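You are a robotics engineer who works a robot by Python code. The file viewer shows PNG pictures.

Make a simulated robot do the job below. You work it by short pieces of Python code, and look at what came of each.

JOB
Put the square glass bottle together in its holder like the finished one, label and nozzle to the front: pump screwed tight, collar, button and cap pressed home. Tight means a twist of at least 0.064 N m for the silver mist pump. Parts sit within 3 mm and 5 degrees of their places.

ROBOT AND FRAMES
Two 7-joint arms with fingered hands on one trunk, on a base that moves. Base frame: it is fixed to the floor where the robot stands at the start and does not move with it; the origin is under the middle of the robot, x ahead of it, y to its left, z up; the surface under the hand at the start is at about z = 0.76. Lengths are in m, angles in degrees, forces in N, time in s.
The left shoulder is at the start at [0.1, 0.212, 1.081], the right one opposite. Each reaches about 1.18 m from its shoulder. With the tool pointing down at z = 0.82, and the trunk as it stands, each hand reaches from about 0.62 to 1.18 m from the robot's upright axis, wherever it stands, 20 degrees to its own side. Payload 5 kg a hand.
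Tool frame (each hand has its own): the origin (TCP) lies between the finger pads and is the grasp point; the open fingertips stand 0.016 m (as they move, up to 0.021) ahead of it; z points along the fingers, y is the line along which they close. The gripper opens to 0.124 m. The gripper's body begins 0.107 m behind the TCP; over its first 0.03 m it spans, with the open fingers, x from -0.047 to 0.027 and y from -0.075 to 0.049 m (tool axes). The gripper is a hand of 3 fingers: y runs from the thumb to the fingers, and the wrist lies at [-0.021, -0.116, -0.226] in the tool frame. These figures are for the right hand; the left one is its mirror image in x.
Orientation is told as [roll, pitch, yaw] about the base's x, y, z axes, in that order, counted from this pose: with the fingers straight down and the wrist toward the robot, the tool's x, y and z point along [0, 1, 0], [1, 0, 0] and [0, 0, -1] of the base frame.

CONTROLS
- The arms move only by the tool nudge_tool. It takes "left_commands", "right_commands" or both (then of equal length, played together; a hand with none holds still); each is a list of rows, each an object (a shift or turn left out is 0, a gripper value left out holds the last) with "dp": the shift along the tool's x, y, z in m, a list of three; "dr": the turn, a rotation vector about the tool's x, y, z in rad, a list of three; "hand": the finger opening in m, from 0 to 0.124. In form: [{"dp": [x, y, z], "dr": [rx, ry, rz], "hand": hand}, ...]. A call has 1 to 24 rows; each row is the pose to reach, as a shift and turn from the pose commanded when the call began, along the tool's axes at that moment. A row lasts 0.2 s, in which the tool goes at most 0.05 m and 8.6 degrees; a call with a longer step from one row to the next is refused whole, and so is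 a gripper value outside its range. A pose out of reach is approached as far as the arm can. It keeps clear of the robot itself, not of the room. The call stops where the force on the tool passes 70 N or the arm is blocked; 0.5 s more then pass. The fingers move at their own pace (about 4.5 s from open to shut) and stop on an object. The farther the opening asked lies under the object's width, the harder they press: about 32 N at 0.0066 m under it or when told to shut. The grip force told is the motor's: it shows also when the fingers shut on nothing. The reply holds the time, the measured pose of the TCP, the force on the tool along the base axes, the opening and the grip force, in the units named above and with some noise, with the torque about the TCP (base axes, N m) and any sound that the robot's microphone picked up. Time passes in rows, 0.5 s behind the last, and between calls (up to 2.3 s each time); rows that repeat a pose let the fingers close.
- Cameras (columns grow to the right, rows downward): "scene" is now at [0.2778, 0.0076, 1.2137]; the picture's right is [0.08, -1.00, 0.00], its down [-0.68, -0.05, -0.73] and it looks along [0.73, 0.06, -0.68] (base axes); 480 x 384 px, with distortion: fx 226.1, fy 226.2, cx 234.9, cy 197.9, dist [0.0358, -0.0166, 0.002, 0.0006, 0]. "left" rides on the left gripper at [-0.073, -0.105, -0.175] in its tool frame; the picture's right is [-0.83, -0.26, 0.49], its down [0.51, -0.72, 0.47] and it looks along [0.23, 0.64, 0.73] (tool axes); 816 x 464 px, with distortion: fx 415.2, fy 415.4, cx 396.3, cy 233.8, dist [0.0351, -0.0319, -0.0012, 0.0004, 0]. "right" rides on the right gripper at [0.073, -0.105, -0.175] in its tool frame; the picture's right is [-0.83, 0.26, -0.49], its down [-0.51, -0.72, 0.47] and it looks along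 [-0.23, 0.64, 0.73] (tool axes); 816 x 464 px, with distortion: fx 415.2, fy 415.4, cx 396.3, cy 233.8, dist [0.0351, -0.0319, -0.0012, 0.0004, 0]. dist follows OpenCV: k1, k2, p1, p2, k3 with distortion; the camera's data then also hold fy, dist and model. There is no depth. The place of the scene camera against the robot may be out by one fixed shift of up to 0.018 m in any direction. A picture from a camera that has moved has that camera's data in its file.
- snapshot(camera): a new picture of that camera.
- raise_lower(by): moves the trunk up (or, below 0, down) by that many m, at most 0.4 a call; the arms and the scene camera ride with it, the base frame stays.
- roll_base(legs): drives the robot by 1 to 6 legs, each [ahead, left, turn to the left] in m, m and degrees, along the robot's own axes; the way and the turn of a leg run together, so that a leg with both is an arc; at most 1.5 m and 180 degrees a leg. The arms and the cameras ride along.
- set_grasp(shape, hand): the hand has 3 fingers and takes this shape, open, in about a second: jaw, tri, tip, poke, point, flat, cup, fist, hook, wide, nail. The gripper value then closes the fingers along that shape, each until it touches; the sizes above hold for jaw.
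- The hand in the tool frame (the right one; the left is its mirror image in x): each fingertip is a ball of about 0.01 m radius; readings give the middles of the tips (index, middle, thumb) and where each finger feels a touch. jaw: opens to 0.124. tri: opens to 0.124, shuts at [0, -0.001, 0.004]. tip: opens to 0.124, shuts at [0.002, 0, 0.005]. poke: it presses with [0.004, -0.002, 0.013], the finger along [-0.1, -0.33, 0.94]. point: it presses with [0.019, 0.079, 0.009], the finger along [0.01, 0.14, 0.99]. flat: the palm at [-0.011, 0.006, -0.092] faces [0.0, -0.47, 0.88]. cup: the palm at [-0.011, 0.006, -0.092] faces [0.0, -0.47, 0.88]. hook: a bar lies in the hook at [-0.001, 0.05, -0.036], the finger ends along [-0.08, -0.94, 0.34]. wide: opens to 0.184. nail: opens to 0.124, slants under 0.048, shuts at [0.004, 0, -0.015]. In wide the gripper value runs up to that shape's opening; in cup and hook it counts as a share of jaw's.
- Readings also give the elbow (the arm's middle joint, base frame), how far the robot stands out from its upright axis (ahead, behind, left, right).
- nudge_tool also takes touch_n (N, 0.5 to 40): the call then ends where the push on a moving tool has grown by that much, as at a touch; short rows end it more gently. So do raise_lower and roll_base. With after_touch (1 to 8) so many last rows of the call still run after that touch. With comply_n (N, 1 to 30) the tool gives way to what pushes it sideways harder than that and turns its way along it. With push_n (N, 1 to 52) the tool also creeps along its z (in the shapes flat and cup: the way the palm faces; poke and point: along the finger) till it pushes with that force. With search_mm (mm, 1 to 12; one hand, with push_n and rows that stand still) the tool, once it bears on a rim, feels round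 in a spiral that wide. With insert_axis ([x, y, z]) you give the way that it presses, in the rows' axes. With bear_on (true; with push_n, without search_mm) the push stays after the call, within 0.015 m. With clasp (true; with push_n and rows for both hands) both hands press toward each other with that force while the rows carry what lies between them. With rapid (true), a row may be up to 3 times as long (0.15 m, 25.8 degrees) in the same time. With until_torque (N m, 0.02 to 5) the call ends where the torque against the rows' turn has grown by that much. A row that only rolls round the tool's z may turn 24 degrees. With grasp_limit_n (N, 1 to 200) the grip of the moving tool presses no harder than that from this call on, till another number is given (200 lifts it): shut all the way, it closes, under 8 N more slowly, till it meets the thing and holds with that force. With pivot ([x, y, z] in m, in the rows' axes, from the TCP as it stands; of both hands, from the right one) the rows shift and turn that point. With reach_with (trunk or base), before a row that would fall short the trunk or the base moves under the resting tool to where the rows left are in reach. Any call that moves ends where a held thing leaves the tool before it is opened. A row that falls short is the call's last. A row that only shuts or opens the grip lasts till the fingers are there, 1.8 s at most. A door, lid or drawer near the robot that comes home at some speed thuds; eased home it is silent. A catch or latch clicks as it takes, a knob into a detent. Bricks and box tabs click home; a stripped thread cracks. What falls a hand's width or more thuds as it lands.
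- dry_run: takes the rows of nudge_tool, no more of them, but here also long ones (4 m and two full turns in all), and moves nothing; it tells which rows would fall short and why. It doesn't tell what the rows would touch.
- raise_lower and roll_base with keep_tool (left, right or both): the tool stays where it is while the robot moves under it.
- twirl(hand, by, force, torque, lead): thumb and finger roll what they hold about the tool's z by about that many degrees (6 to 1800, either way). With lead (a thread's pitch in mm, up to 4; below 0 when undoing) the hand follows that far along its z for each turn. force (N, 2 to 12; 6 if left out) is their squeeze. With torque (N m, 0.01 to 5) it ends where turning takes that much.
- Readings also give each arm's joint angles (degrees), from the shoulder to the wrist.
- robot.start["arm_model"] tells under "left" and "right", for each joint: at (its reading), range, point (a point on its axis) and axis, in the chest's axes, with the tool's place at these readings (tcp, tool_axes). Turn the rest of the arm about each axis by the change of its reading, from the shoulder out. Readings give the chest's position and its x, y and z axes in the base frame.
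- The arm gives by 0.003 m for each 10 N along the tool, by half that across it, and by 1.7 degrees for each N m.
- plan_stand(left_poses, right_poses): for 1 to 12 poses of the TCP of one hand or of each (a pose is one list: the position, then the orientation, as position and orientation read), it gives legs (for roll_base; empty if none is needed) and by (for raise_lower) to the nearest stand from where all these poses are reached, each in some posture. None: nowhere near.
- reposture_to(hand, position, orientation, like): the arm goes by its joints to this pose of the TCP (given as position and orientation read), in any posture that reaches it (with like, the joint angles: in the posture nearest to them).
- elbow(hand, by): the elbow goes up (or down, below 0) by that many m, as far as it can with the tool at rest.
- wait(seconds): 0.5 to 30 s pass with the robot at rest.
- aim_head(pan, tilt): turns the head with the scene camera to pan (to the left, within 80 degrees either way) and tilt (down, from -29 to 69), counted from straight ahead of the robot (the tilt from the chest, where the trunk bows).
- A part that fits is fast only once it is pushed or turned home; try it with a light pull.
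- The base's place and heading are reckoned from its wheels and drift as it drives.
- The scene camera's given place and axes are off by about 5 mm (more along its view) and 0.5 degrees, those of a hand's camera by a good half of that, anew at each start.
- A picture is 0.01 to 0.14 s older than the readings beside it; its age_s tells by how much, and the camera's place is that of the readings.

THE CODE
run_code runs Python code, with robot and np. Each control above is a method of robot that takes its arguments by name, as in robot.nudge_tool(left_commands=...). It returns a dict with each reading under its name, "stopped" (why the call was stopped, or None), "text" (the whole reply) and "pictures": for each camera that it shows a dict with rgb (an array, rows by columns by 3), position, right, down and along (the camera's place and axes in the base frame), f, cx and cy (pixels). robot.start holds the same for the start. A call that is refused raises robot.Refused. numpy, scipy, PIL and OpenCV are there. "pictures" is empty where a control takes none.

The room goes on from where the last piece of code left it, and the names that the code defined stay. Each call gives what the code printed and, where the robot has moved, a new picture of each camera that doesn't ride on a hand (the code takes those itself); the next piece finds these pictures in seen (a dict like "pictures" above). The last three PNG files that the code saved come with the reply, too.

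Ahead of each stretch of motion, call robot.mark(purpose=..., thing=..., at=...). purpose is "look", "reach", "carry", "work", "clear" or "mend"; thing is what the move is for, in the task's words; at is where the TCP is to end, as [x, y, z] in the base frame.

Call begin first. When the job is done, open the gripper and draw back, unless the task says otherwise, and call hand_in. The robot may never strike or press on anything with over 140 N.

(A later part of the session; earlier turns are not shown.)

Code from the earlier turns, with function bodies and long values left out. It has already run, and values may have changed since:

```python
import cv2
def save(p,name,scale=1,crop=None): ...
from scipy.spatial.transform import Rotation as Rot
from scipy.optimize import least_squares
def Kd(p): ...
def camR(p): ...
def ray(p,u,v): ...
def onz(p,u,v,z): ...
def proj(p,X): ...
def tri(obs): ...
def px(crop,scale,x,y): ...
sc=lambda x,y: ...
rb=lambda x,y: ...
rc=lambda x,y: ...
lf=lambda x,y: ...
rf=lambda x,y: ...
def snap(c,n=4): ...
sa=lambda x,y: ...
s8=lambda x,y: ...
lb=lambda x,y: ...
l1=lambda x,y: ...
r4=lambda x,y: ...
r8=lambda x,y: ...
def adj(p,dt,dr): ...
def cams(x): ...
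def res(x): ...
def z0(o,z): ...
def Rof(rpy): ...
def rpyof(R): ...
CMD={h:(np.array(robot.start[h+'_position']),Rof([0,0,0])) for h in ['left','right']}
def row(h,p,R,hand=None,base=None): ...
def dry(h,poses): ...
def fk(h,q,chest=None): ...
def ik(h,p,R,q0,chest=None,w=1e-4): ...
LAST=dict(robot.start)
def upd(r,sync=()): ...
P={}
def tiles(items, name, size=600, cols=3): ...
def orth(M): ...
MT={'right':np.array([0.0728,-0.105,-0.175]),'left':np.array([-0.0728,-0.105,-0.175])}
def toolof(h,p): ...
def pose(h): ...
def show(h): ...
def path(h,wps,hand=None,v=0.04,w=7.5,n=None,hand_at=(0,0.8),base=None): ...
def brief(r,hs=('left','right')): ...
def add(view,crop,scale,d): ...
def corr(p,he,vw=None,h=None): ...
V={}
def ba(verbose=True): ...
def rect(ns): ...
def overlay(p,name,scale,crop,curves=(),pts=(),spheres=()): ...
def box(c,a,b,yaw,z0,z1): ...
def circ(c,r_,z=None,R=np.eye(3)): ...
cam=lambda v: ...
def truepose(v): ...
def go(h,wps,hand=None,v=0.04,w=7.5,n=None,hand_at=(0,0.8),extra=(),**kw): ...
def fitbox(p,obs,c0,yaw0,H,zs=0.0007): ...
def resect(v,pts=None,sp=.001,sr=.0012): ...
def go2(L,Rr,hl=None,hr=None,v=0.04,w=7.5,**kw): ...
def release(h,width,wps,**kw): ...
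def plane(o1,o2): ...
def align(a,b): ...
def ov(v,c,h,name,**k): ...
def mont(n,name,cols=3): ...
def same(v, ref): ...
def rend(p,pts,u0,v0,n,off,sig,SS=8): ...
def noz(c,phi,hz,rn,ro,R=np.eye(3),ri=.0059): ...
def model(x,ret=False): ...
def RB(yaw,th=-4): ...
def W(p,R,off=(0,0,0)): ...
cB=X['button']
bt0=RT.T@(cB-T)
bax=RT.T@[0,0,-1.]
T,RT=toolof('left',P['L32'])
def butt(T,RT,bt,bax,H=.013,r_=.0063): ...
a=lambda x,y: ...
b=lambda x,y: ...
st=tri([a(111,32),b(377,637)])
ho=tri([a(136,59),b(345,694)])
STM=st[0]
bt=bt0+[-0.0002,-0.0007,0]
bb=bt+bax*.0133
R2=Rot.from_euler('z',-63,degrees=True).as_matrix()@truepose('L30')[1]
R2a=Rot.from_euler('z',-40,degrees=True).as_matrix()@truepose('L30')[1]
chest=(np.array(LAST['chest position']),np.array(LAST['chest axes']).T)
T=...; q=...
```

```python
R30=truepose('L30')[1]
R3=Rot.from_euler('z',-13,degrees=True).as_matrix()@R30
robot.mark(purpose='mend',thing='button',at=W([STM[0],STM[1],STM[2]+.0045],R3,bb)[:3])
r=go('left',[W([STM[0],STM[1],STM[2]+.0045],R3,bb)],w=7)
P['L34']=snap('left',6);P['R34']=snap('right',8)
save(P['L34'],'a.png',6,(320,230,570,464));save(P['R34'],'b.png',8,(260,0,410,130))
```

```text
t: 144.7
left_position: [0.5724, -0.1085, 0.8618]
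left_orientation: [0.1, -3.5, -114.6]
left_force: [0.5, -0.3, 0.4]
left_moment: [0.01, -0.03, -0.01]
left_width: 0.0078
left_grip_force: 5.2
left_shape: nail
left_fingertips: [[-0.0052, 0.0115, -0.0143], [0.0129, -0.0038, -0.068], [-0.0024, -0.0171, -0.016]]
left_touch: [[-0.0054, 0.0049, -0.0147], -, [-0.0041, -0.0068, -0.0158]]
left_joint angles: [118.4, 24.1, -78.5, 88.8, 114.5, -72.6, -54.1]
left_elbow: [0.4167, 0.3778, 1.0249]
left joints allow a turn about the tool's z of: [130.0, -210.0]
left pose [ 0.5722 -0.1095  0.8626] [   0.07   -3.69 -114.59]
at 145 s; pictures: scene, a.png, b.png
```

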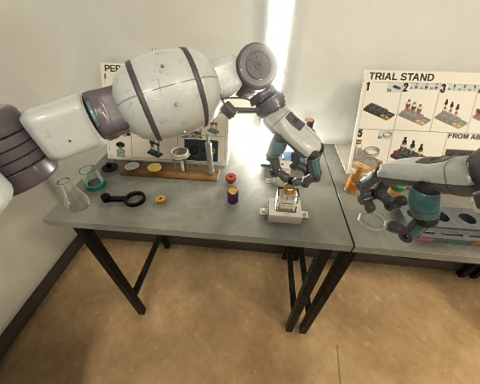

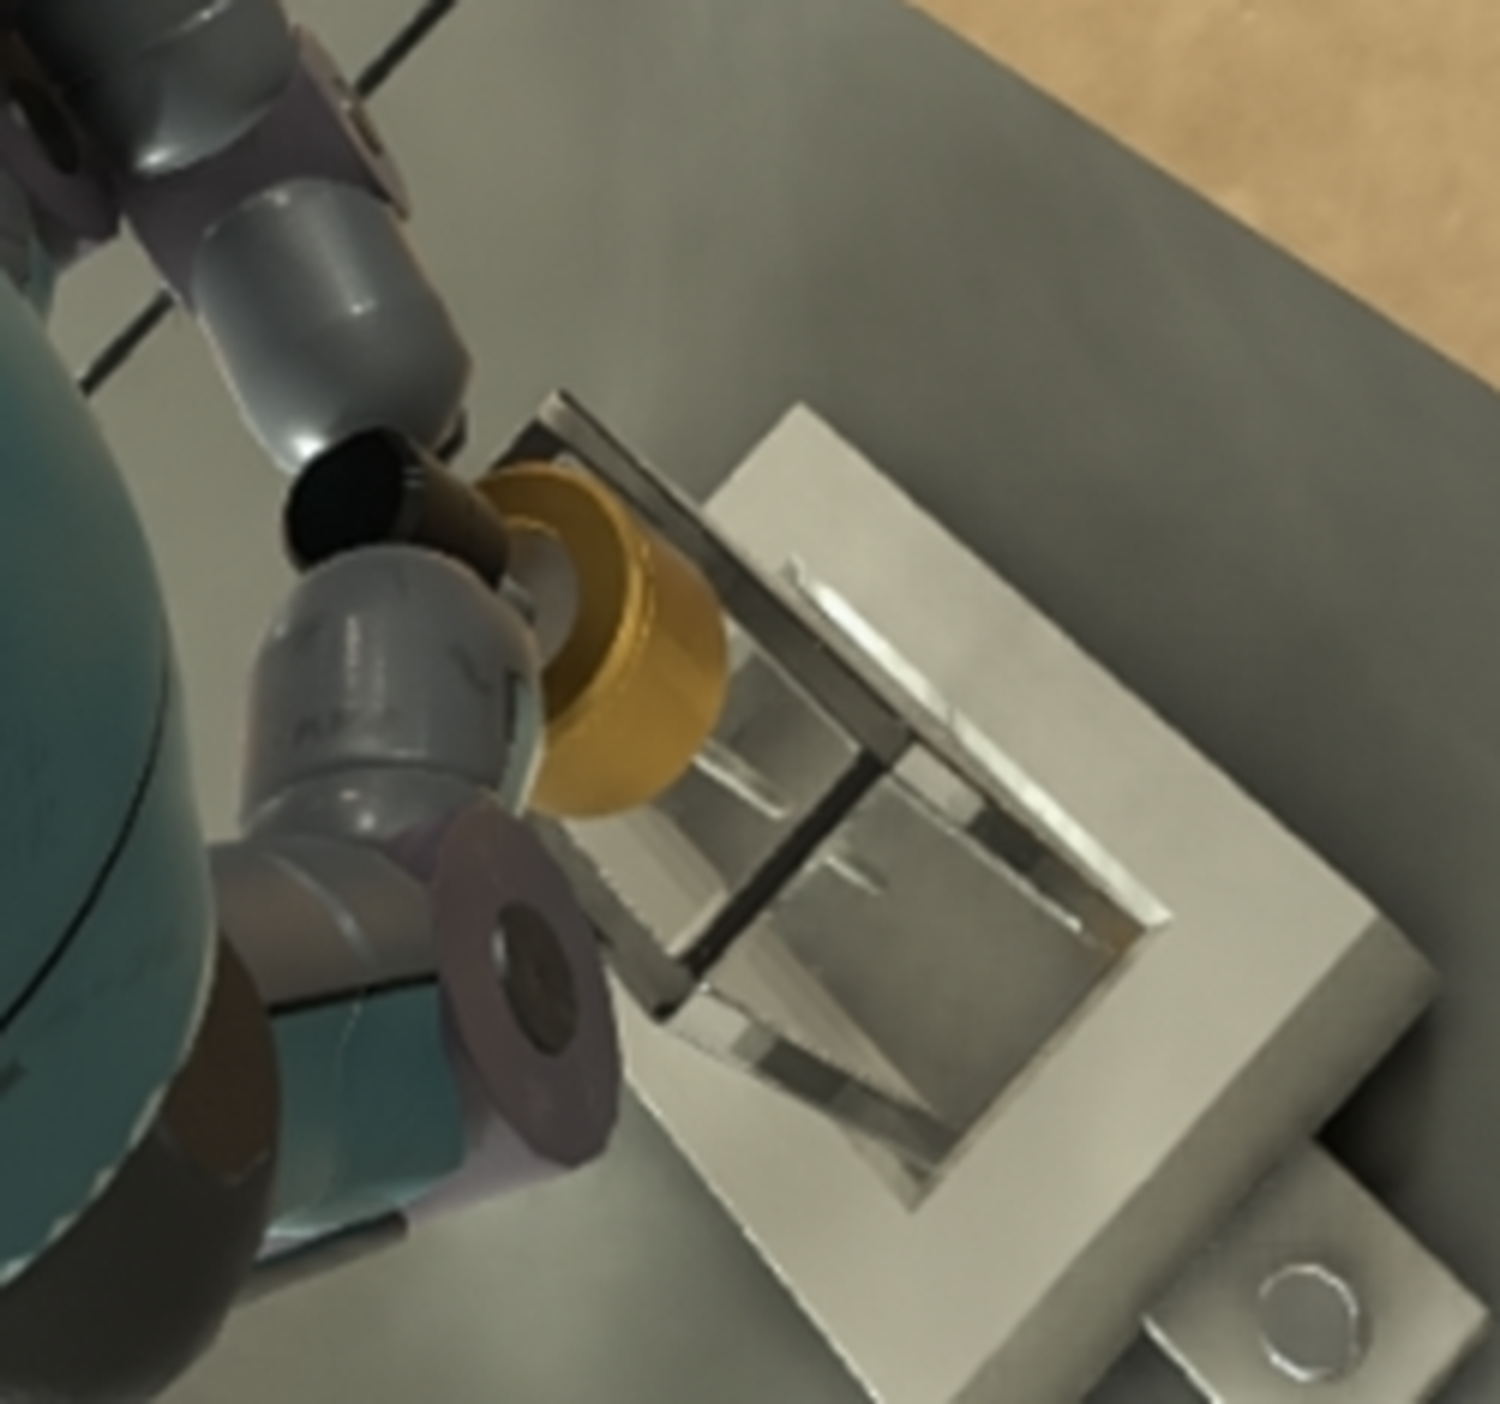

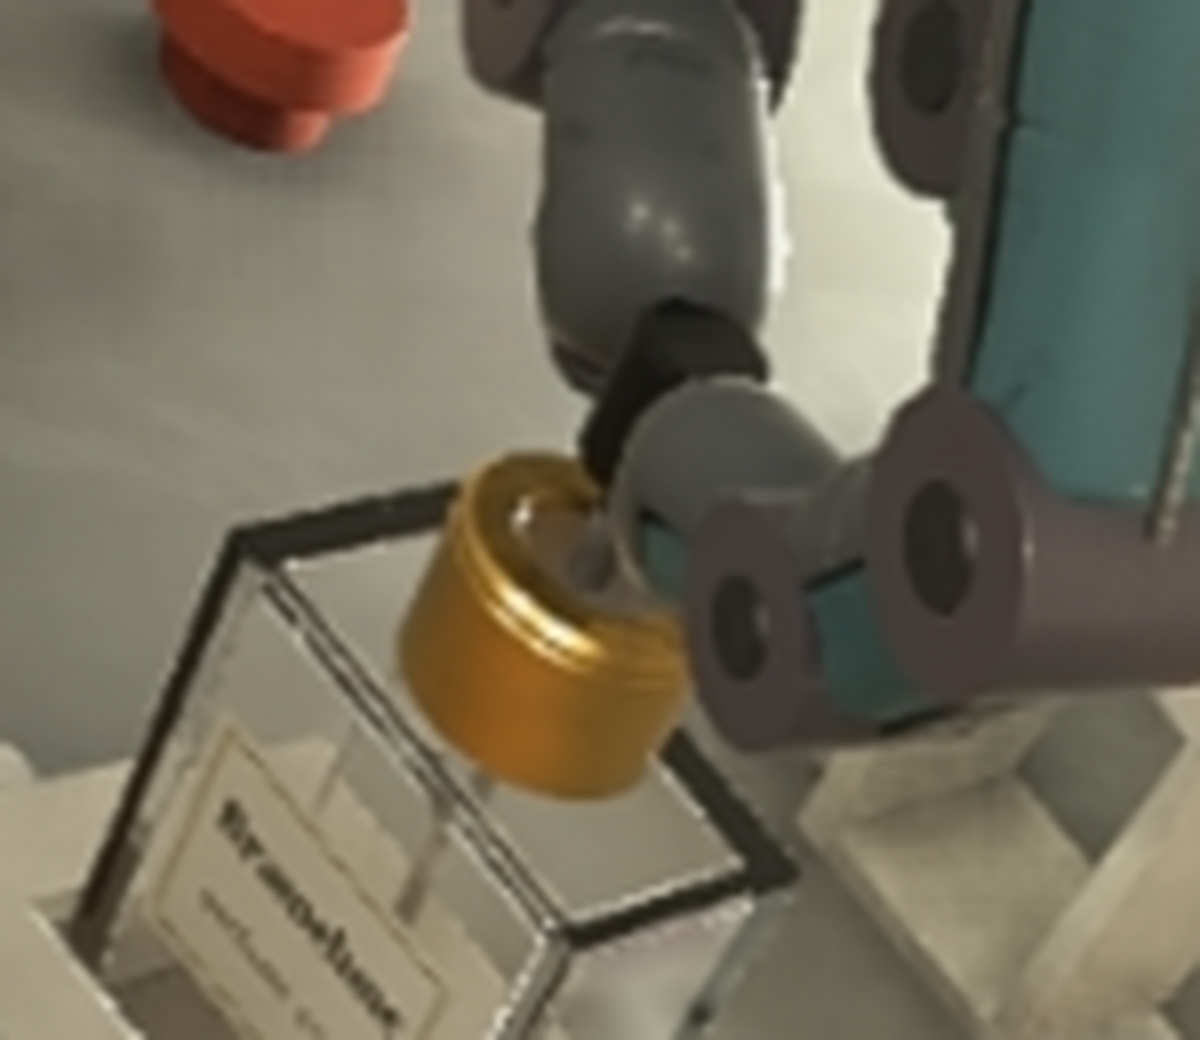

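```python
add('L34',(320,230),6,dict(hNR=(802,395),hNL=(1381,911),pNL=(1176,918),pFL=(912,1216),pNR=(794,553),ht4=(1492,1309),hscrL=(1308,1321)))
resect('L34');same('R34','R22');T,RT=truepose('L34');print('button bottom',T+RT@bb,'axis',RT@bax)
AX=np.array([0.5688,-0.1043,0.8542]);zb=(T+RT@bb)[2]
cv=[circ(AX,.007,.8585),circ(AX,.0127,.8575),circ(AX,.0127,.841),circ(AX,.002,.8631),circ(AX,.0063,zb),circ(AX,.0063,zb+.0133)]
overlay(V['L34'],'a.png',12,(360,290,450,375),curves=cv);overlay(V['R34'],'b.png',14,(305,30,370,105),curves=cv)
```

```text
L34 corr [ 0.4 -0.3 -1.3  0.4  0.   1.2] cost 8.4 [ 0.5726 -0.1098  0.8613] [   0.06   -3.67 -114.51]
shift [-0.0829  0.0136]
button bottom [ 0.5693 -0.105   0.8665] axis [-0.0029  0.004  -1.    ]
at 145 s; pictures: a.png, b.png
```

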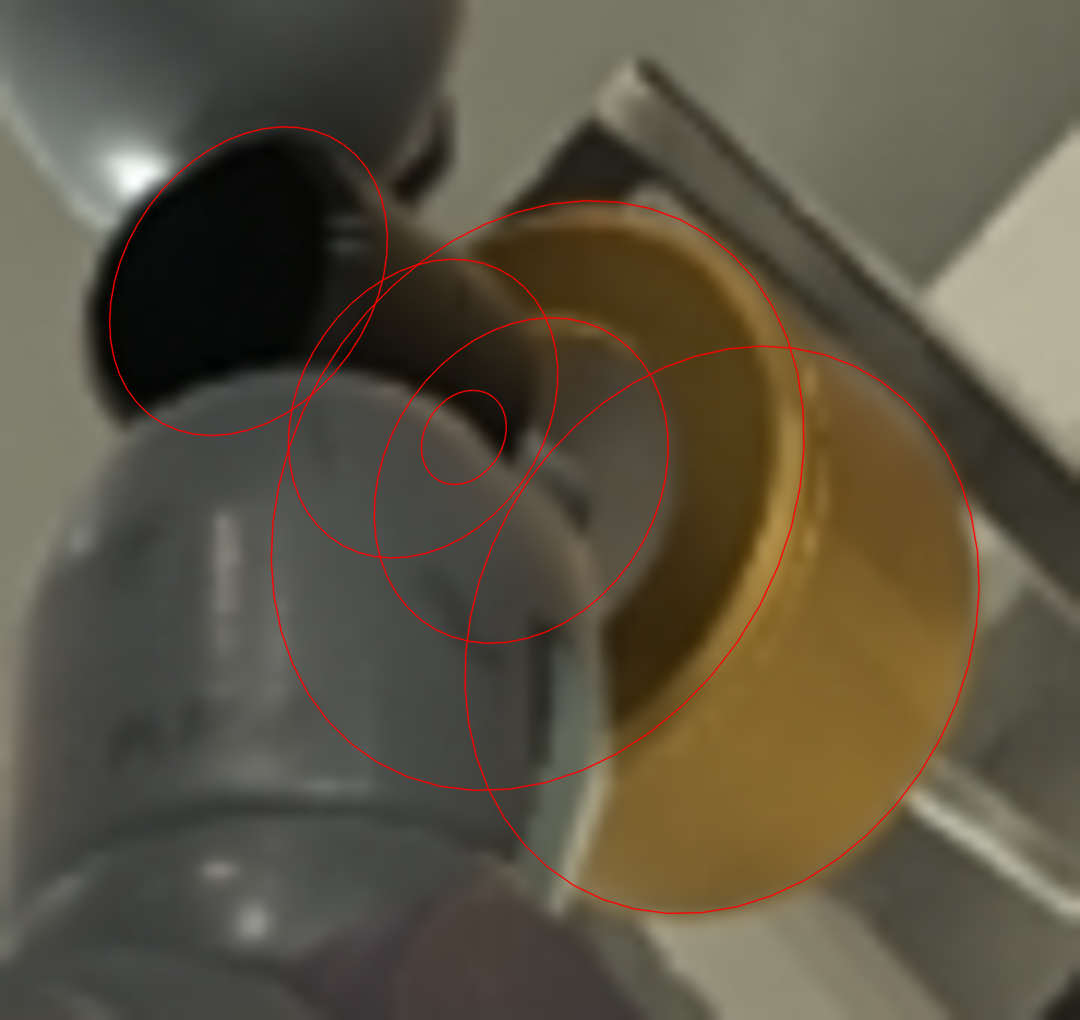

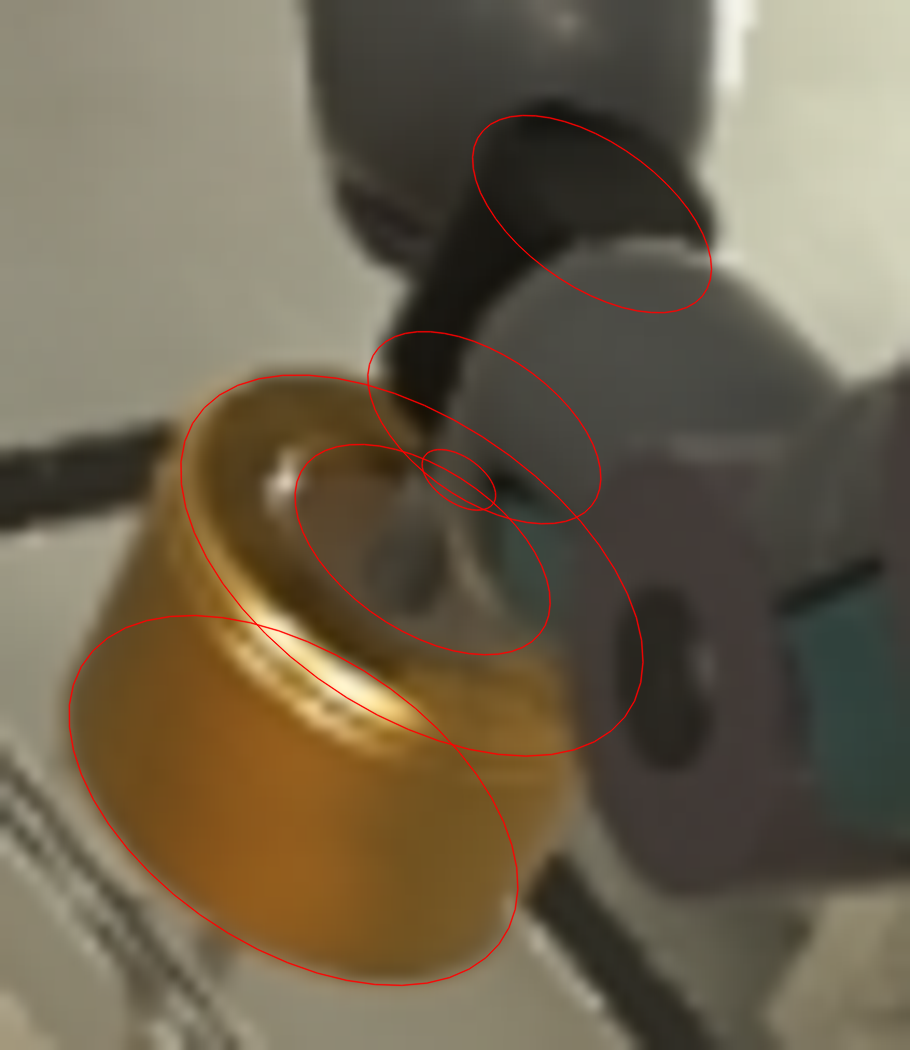

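```python
CMD['left']=truepose('L34');R3=CMD['left'][1]
robot.mark(purpose='carry',thing='button',at=W([AX[0],AX[1],.860],R3,bb)[:3])
r=go('left',[W([AX[0],AX[1],.865],R3,bb),W([AX[0],AX[1],.8598],R3,bb)],n=10,touch_n=1.5,extra=[None,None])
P['L35']=snap('left',6);P['R35']=snap('right',8)
same('R35','R22')
cv=[circ(AX,.007,.8585),circ(AX,.0127,.841),circ(AX,.0063,.860),circ(AX,.0063,.8733)]
save(P['L35'],'a.png',6,(320,230,570,464));overlay(V['R35'],'b.png',14,(305,30,370,105),curves=cv)
```

```text
t: 146.7
left_position: [0.5721, -0.1085, 0.8592]
left_orientation: [0.2, -3.5, -114.8]
left_force: [-0.2, 0.2, -0.7]
left_moment: [0.02, 0.0, -0.01]
left_width: 0.0077
left_grip_force: 4.8
left_shape: nail
left_fingertips: [[-0.0052, 0.0115, -0.0143], [0.0129, -0.0038, -0.068], [-0.0024, -0.0171, -0.016]]
left_touch: [[-0.005, 0.0053, -0.0151], -, [-0.004, -0.009, -0.0156]]
left_joint angles: [118.0, 24.2, -78.4, 88.9, 114.2, -72.5, -54.4]
left_elbow: [0.4168, 0.3731, 1.019]
left joints allow a turn about the tool's z of: [130.0, -210.0]
stopped in row 8 (left hand): the force on the tool changed by as much as was asked; the commanded pose now lies on the row's line, as far along as the tool got
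left pose [ 0.5732 -0.1081  0.8581] [   0.18   -3.72 -114.61]
STOPPED stopped in row 8 (left hand): the force on the tool changed by as much as was asked; the commanded pose now lies on the row's line, as far along as the tool got
shift [-0.0582 -0.1177]
at 147 s; pictures: scene, a.png, b.png
```

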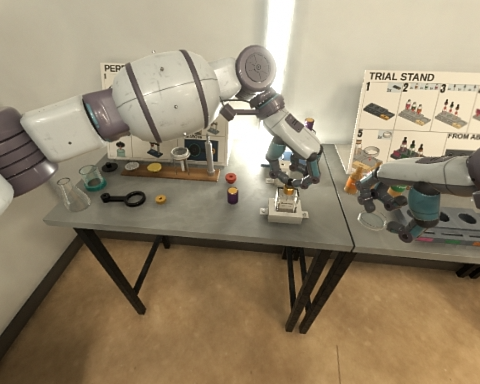

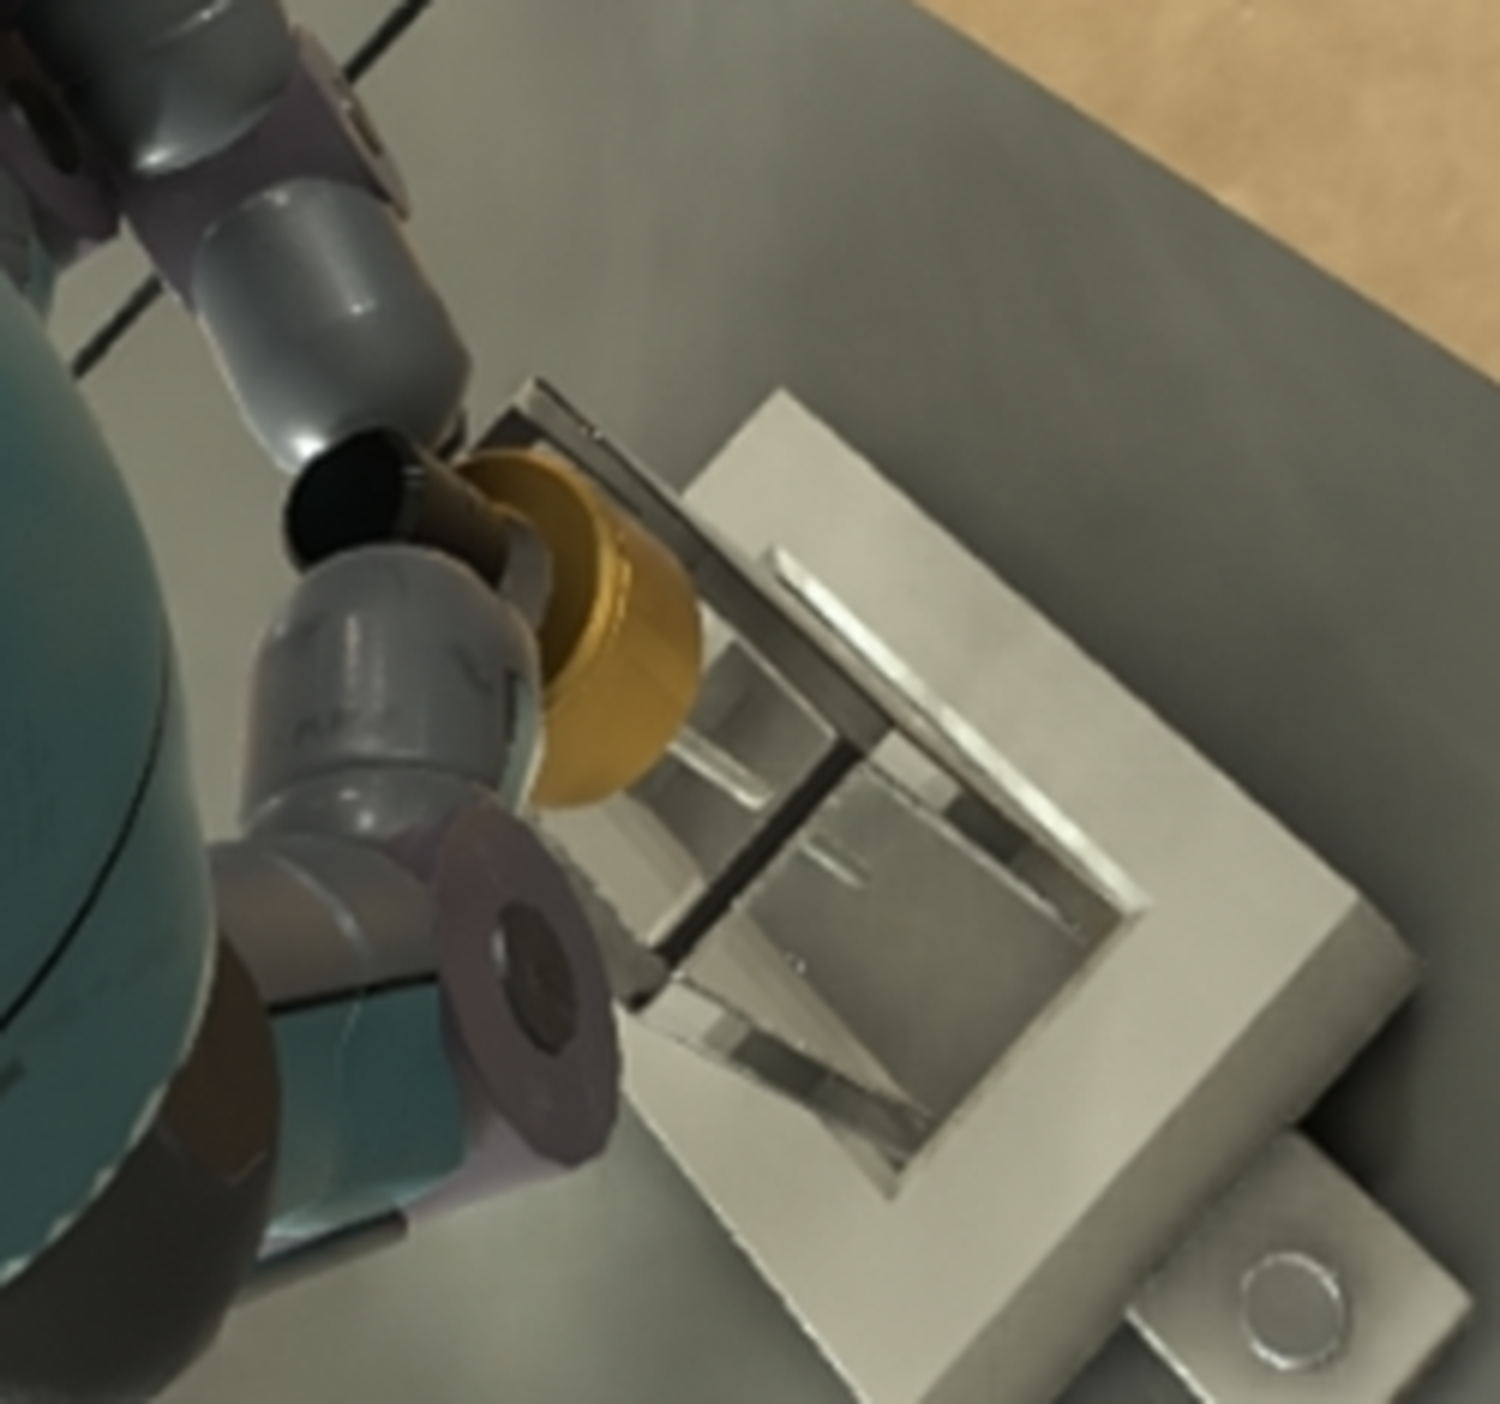

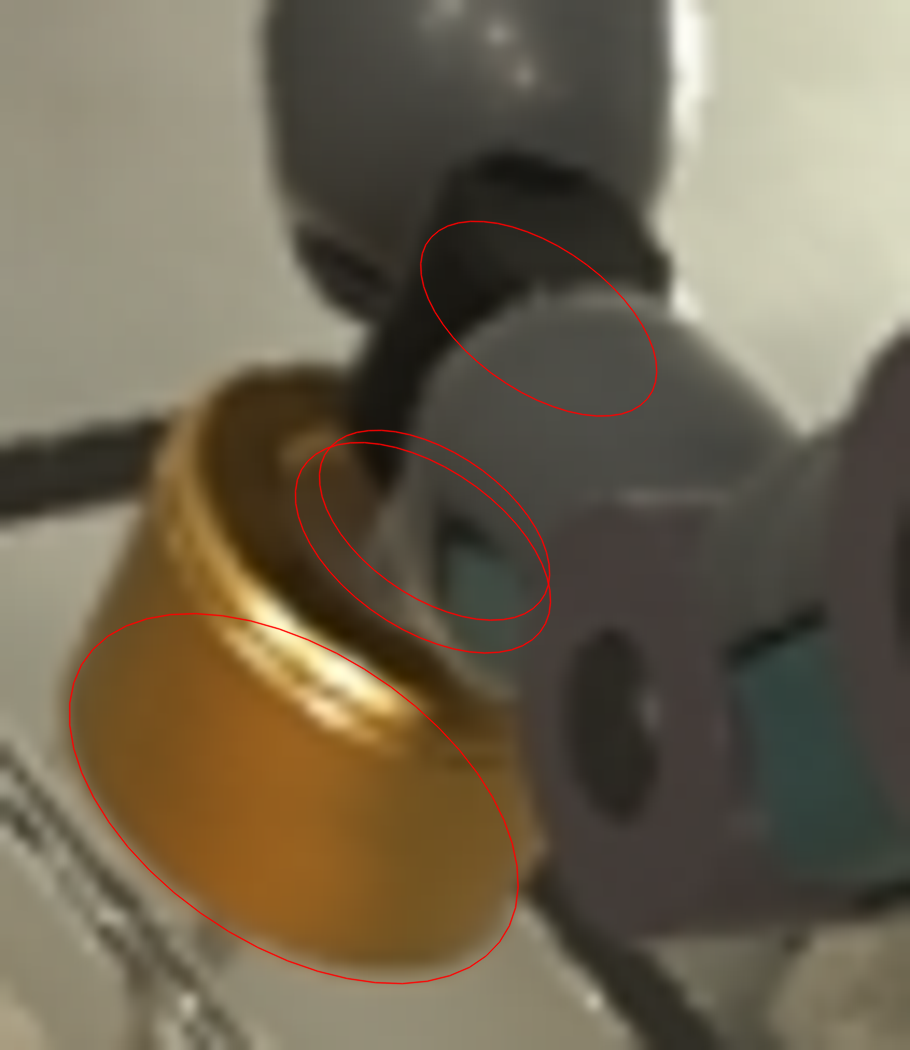

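```python
add('L35',(320,230),6,dict(hNR=(782,382),hNL=(1363,897),pNL=(1157,905),pFL=(891,1204),pNR=(773,540),ht4=(1476,1298),hscrL=(1291,1309)))
resect('L35');T,RT=truepose('L35');print('button bottom',T+RT@bb,'axis',RT@bax)
from scipy.ndimage import map_coordinates
def edges(p,crop,scale,poly,step=1.0,rng=2.0,chan=None):
    I=np.asarray(p['rgb'],float); I=I@np.array(chan if chan is not None else [1/3]*3)
    Q=np.array([px(crop,scale,*q) for q in poly]);out=[]
    for A,B in zip(Q[:-1],Q[1:]):
        L=np.linalg.norm(B-A);t=(B-A)/L;n=np.array([t[1],-t[0]])
        for s in np.arange(0,L,step):
            d=np.arange(-rng,rng+.01,.05);pp=A+t*s+d[:,None]*n
            val=map_coordinates(I[int(Q[:,1].min())-8:int(Q[:,1].max())+9,int(Q[:,0].min())-8:int(Q[:,0].max())+9],[pp[:,1]-int(Q[:,1].min())+8,pp[:,0]-int(Q[:,0].min())+8],order=3)
            g=np.abs(np.gradient(val));k=g.argmax()
            if 2<k<len(d)-3: out.append(pp[k])
    return np.array(out)
def sd_hull(p,pts,E):
    q=proj(p,pts);h=cv2.convexHull(q.astype(np.float32),returnPoints=False)[:,0];h=q[h]
    e=np.roll(h,-1,0)-h;l=np.linalg.norm(e,axis=1);k=l>1e-4;nn=np.c_[e[k,1],-e[k,0]]/l[k,None];h=h[k]
    if ((h.mean(0)-h)*nn).sum(1).mean()>0: nn=-nn
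    return (E@nn.T-(h*nn).sum(1)).max(1)
def cyl(bot,tilt,r_,H,ch=.0006):
    a=np.array([tilt[0],tilt[1],1.]);a/=np.linalg.norm(a);R=align(np.array([1e-7,0,1.]),a)
    return np.r_[circ(bot,r_,None,R),circ(bot+a*(H-ch),r_,None,R),circ(bot+a*H,r_-ch,None,R)]
cl=((320,230),6);cr=((305,30),14);gold=[1,0,-1]
EB={'L35':np.r_[edges(P['L35'],*cl,[(296,568),(284,535),(283,510),(292,485)]),edges(P['L35'],*cl,[(345,440),(380,426)]),edges(P['L35'],*cl,[(506,525),(511,548),(502,580)])],
    'R35':np.r_[edges(P['R35'],*cr,[(372,470),(348,410),(356,360),(385,305),(440,200),(470,160),(520,150),(590,175),(645,225),(668,262)])]}
EC={'L35':edges(P['L35'],*cl,[(475,455),(520,446),(565,460),(620,515),(675,570),(698,615),(700,665),(680,730),(640,778),(590,803),(545,805)],chan=gold),
    'R35':edges(P['R35'],*cr,[(310,366),(250,365),(200,385),(165,440),(110,560),(66,670),(64,740),(100,820),(180,900),(280,955),(380,975),(460,962),(510,915)],chan=gold)}
def fitc(E,x0,pri,ch):
    f=least_squares(lambda x:np.r_[np.concatenate([sd_hull(V[v],cyl(x[:3],x[3:5],x[5],x[6],ch),E[v])/.5 for v in E]),(x-x0)/pri],x0,x_scale=pri,loss='soft_l1')
    print(np.round(f.x*1e3,2),np.round(np.sqrt(np.diag(np.linalg.inv(f.jac.T@f.jac)))*1e3,2),round(f.cost,1));return f.x
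xc=fitc(EC,np.r_[AX[:2],.841,0,0,.0127,.0175],np.array([.002]*3+[.015]*2+[.0005,.001]),.001)
xb=fitc(EB,np.r_[AX[:2],.8636,0,0,.0063,.0133],np.array([.002]*3+[.04]*2+[.0003,.0006]),.0006)
print('stem by collar',xc[:2]+xc[3:5]*.022)
for v,n,s_,c_ in [('L35','a.png',12,(360,290,450,375)),('R35','b.png',14,(305,30,370,105))]:
    cv=np.split(cyl(xc[:3],xc[3:5],xc[5],xc[6],.001),3)+np.split(cyl(xb[:3],xb[3:5],xb[5],xb[6]),3)
    overlay(V[v],n,s_,c_,curves=cv,pts=[onz(V[v],*e,.85) for e in np.r_[EB[v],EC[v]]])
```

```text
L35 corr [-1.1 -0.9 -0.4  0.5  0.1  0.7] cost 7.3 [ 0.5722 -0.109   0.8577] [   0.17   -3.69 -114.58]
button bottom [ 0.5689 -0.1042  0.8628] axis [-0.0014  0.0029 -1.    ]
[ 569.21 -103.76  840.95  -14.89   13.47   12.63   17.83] [ 0.07  0.12  0.09  7.01 12.33  0.07  0.22] 19.7
[ 569.26 -103.55  863.35    8.63    0.78    6.26   13.97] [ 0.3   0.2   0.23 28.08 23.26  0.09  0.26] 11.7
stem by collar [ 0.5689 -0.1035]
at 147 s; pictures: a.png, b.png
```

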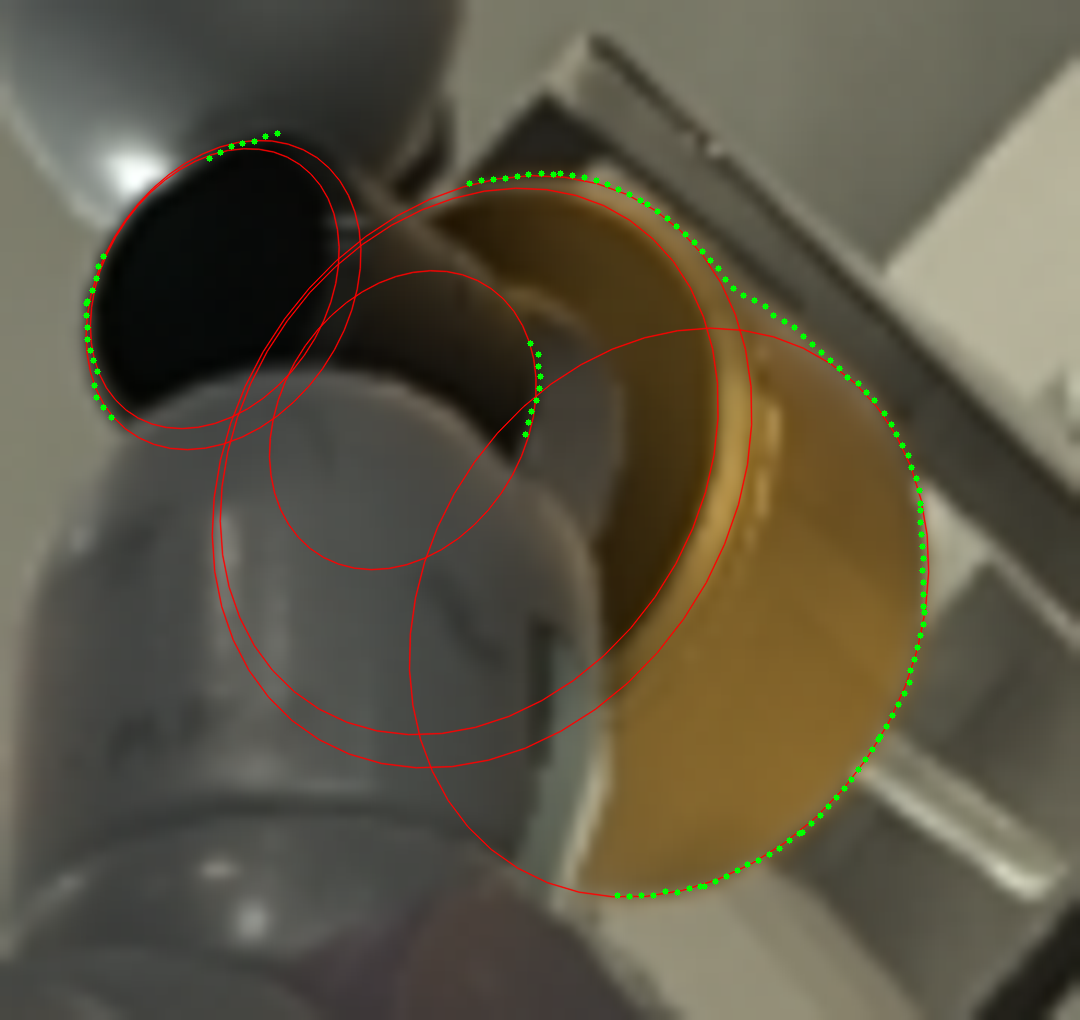

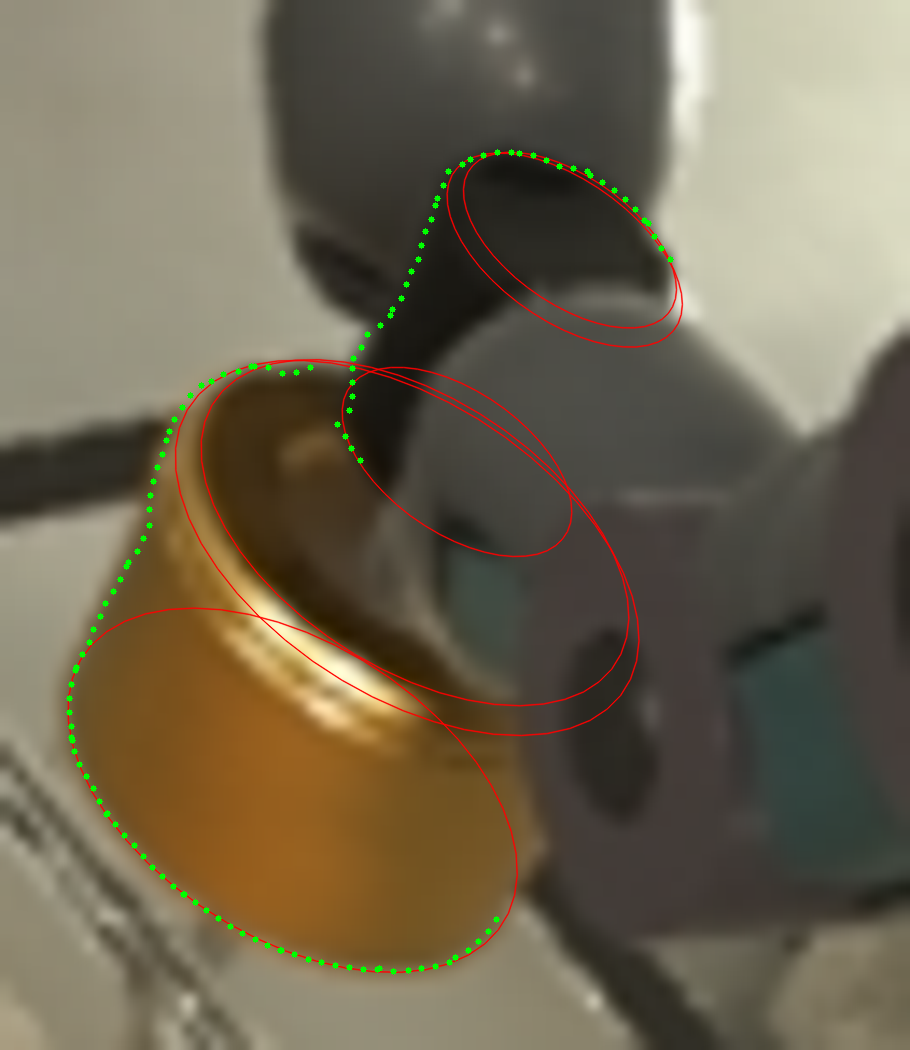

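```python
CMD['left']=truepose('L35');T,R3=CMD['left']
r=go('left',[W(T+[-0.0003,-0.0002,-0.0005],R3),W(T+[-0.0003,-0.0003,-0.003],R3)],n=6,touch_n=4,extra=[None,None])
P['L36']=snap('left',6);P['R36']=snap('right',8)
same('R36','R22')
cv=[circ(AX,.007,.8585),circ(AX,.0127,.841),circ(AX,.0063,.860),circ(AX,.0063,.8735)]
save(P['L36'],'a.png',6,(320,230,570,464));overlay(V['R36'],'b.png',14,(305,30,370,105),curves=cv)
```

```text
t: 148.4
left_position: [0.5723, -0.1085, 0.8564]
left_orientation: [0.2, -3.5, -114.8]
left_force: [0.0, -0.8, 4.1]
left_mean force: [0.24, -0.55, 2.91]
left_moment: [-0.01, 0.02, -0.04]
left_width: 0.0083
left_grip_force: 4.7
left_shape: nail
left_fingertips: [[-0.0055, 0.0116, -0.0159], [0.0129, -0.0038, -0.068], [-0.0024, -0.0171, -0.016]]
left_touch: [[-0.0047, 0.005, -0.0153], -, [-0.0038, -0.0078, -0.0154]]
left_joint angles: [117.8, 24.2, -78.4, 89.0, 114.1, -72.5, -54.4]
left_elbow: [0.414, 0.3744, 1.0183]
left joints allow a turn about the tool's z of: [130.0, -210.0]
left pose [ 0.5722 -0.1071  0.8578] [   0.19   -3.69 -114.59]
shift [ 0.041  -0.2093]
at 148 s; pictures: scene, a.png, b.png
```

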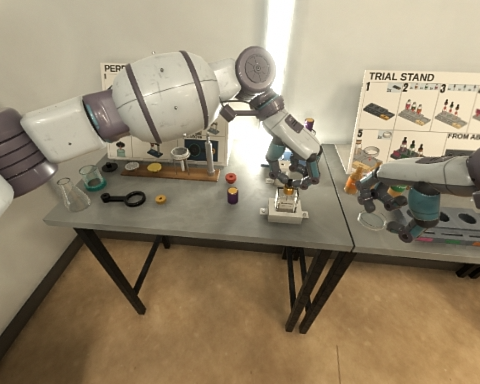

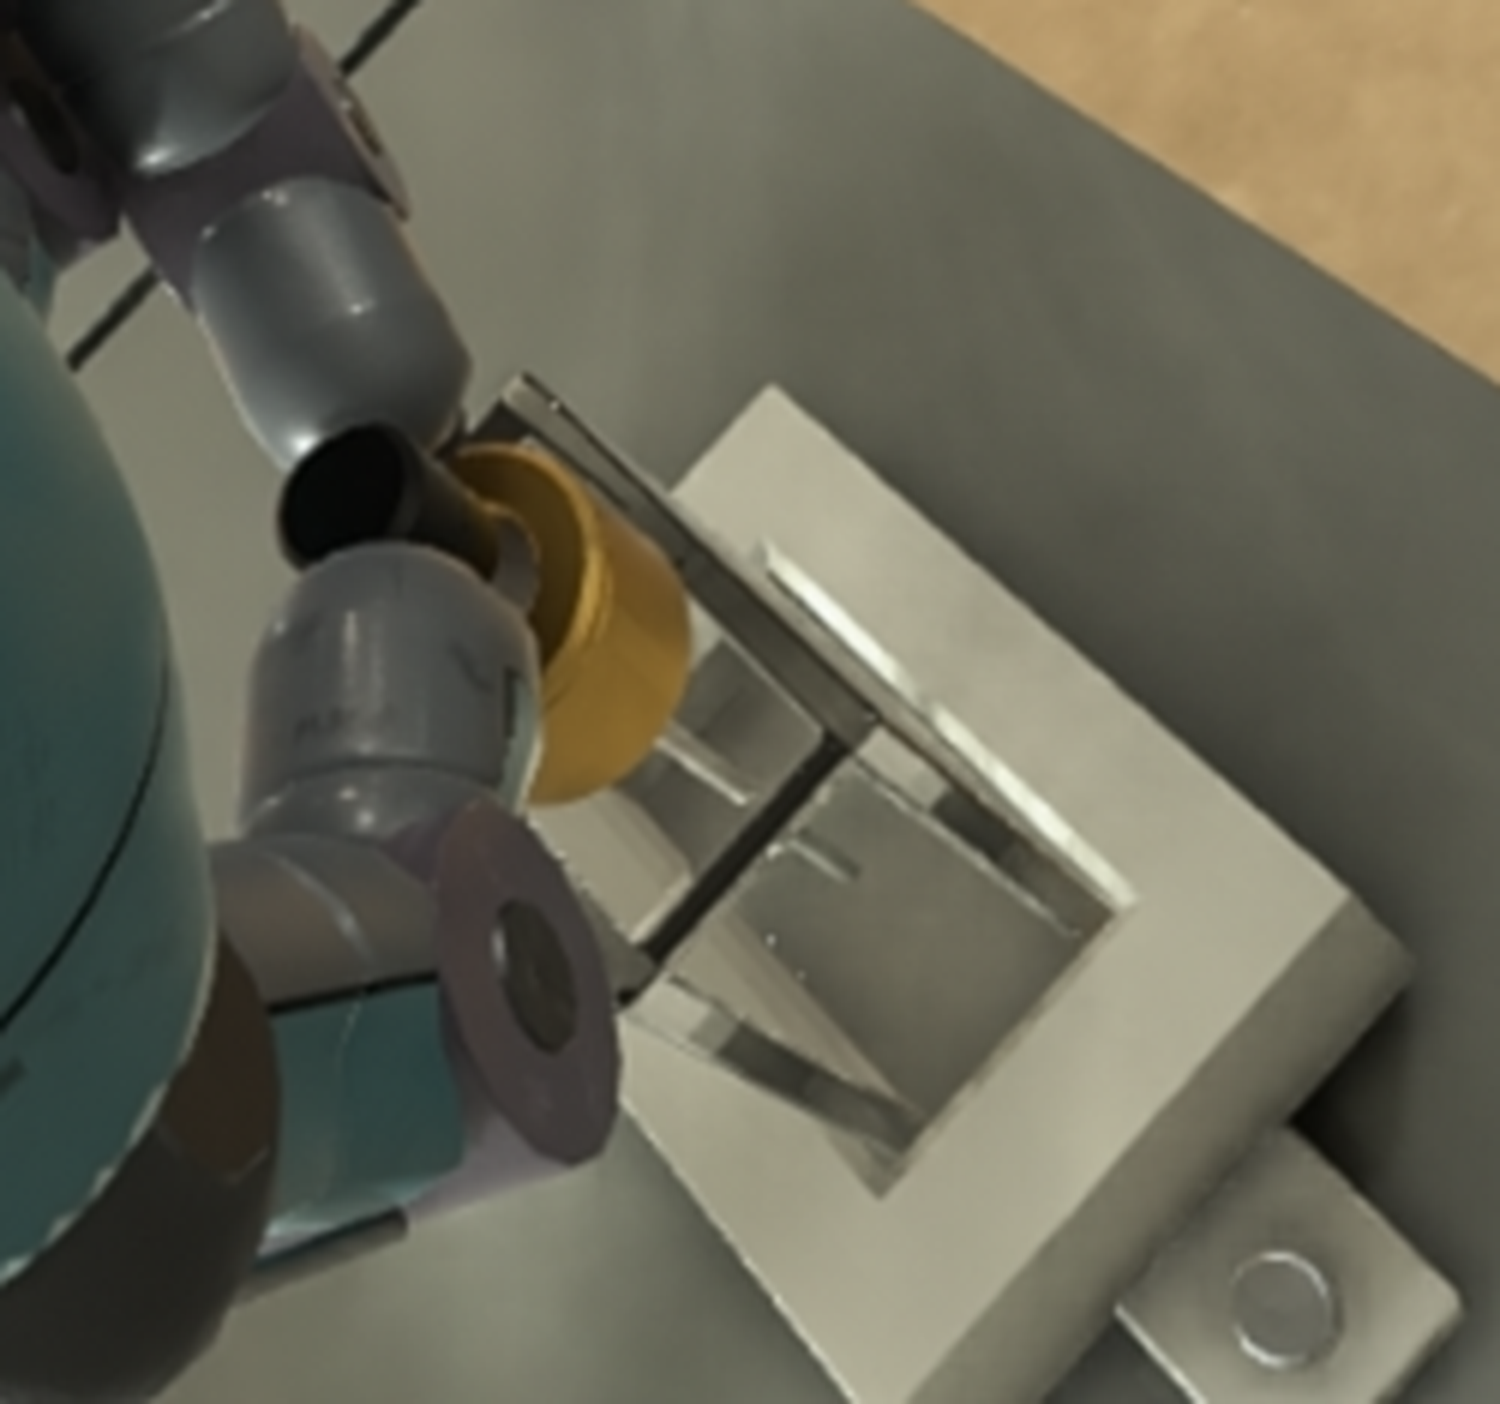

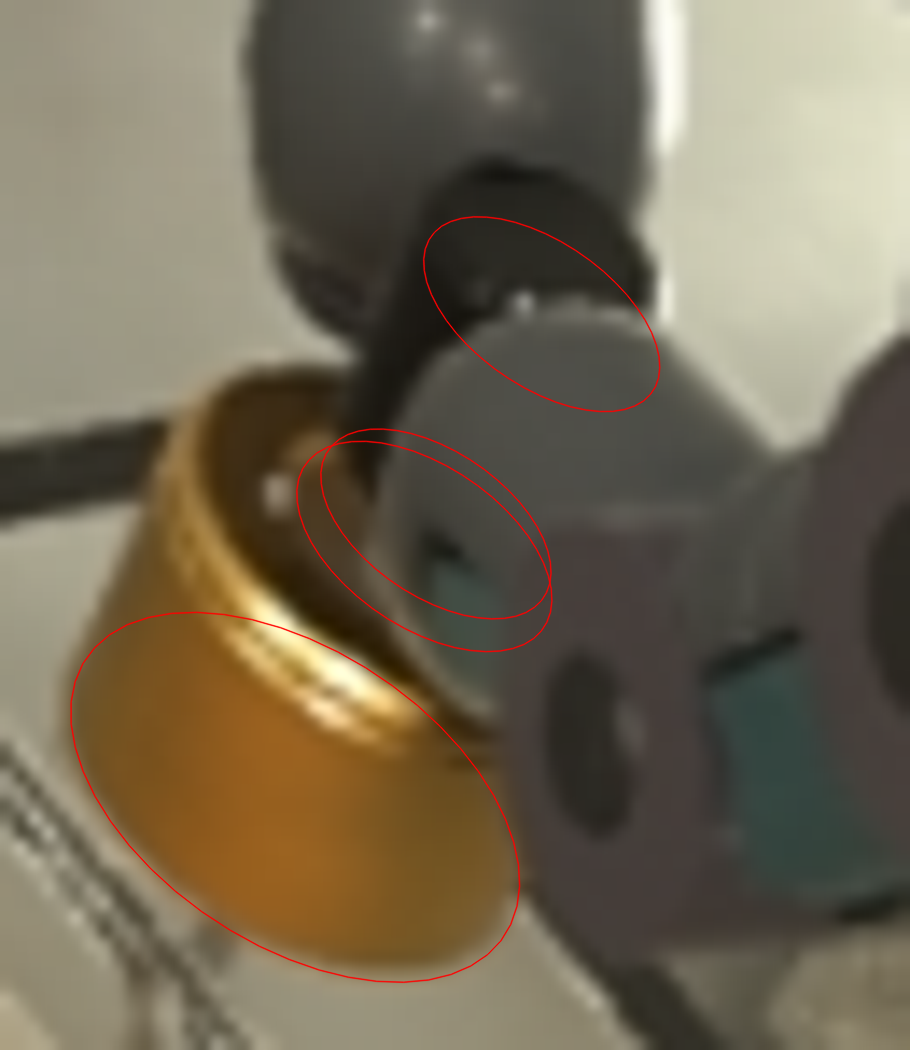

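```python
add('L36',(320,230),6,dict(hNR=(772,378),hNL=(1353,893),pNL=(1146,901),pFL=(879,1202),pNR=(762,536),ht4=(1467,1297),hscrL=(1280,1307)))
resect('L36');T,RT=truepose('L36');print('button bottom',T+RT@bb)
def reg(v,ref,box_):
    x0,y0,x1,y1=box_
    A=np.asarray(P[ref]['rgb'],np.float32)[y0:y1,x0:x1].mean(2);B=np.asarray(P[v]['rgb'],np.float32)[y0:y1,x0:x1].mean(2)
    Wm=np.eye(2,3,dtype=np.float32);hp=lambda I:I-cv2.GaussianBlur(I,(0,0),3)
    cv2.findTransformECC(hp(A),hp(B),Wm,cv2.MOTION_TRANSLATION,(3,200,1e-6),None,1);return Wm[:,2]
for v in ['R29','R32','R33','R34','R35','R36']: print(v,'bottle',reg(v,'R32',(280,60,312,100)),reg(v,'R32',(318,100,365,130)),'holder',reg(v,'R32',(230,150,370,215)))
EB={'L36':np.r_[edges(P['L36'],*cl,[(293,566),(280,535),(278,508),(288,482)]),edges(P['L36'],*cl,[(335,437),(375,421)]),edges(P['L36'],*cl,[(495,528),(498,550),(492,578)])],
    'R36':np.r_[edges(P['R36'],*cr,[(365,475),(342,420),(348,372)]),edges(P['R36'],*cr,[(385,290),(425,200),(455,168),(505,156),(575,180),(630,228),(655,270),(655,310)])]}
EC={'L36':edges(P['L36'],*cl,[(460,452),(505,441),(552,456),(608,510),(663,566),(686,611),(688,661),(668,726),(628,774),(578,799),(538,803)],chan=gold),
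    'R36':edges(P['R36'],*cr,[(250,365),(200,385),(165,440),(110,560),(66,670),(64,740),(100,820),(180,900),(280,955),(380,975),(460,962),(510,915)],chan=gold)}
xc=fitc(EC,np.r_[AX[:2],.841,0,0,.0127,.0175],np.array([.002]*3+[.005]*2+[.0005,.001]),.001)
xb=fitc(EB,np.r_[AX[:2],.8636,0,0,.00625,.0135],np.array([.002]*3+[.05]*2+[.0002,.0006]),.0006)
print('stem by collar',xc[:2]+xc[3:5]*.022)
def gam(v): return dict(V[v],rgb=255*(np.asarray(P[v]['rgb'])/255.)**.55)
S0=np.r_[xc[:2],.8633]
for i,v in enumerate(['R32','R34','R36','L32','L34','L36']):
    u,w=np.round(proj(V[v],S0+[0,0,.002])[0]).astype(int);h=20 if v[0]=='R' else 30
    cv=[circ(S0,.002),circ(S0,.002,.8545)]+(np.split(cyl(xb[:3],xb[3:5],xb[5],xb[6]),3)[:2] if '36' in v else [circ(S0,.007,.8587)])
    overlay(gam(v),f't{i+1}.png',300//h,(u-h,w-h,u+h,w+h),curves=cv)
mont(6,'a.png')
```

```text
L36 corr [-0.4 -1.5 -1.5  0.4 -0.   0.5] cost 8.5 [ 0.5717 -0.1087  0.8562] [   0.19   -3.67 -114.56]
button bottom [ 0.5684 -0.1039  0.8614]
R29 bottle [0.0996 0.4443] [0.0127 0.4931] holder [0.1158 0.3846]
R32 bottle [ 0. -0.] [-0. -0.] holder [-0.  0.]
R33 bottle [0.1605 0.228 ] [0.1237 0.1407] holder [0.2033 0.1648]
R34 bottle [0.0034 0.3295] [-0.0006  0.3051] holder [0.0306 0.3153]
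R35 bottle [-0.1054 -0.3428] [-0.1914 -0.3753] holder [-0.0117  0.1536]
R36 bottle [-0.0488 -0.3505] [-0.1001 -0.3979] holder [0.1099 0.0714]
[ 569.11 -103.63  840.85   -6.91    3.04   12.59   18.26] [0.07 0.07 0.09 5.99 5.74 0.06 0.25] 18.4
[ 569.4  -103.42  862.83  -45.82   12.65    6.26   13.73] [ 0.31  0.25  0.27 30.59 28.7   0.08  0.3 ] 10.6
stem by collar [ 0.569  -0.1036]
at 148 s; pictures: a.png
```

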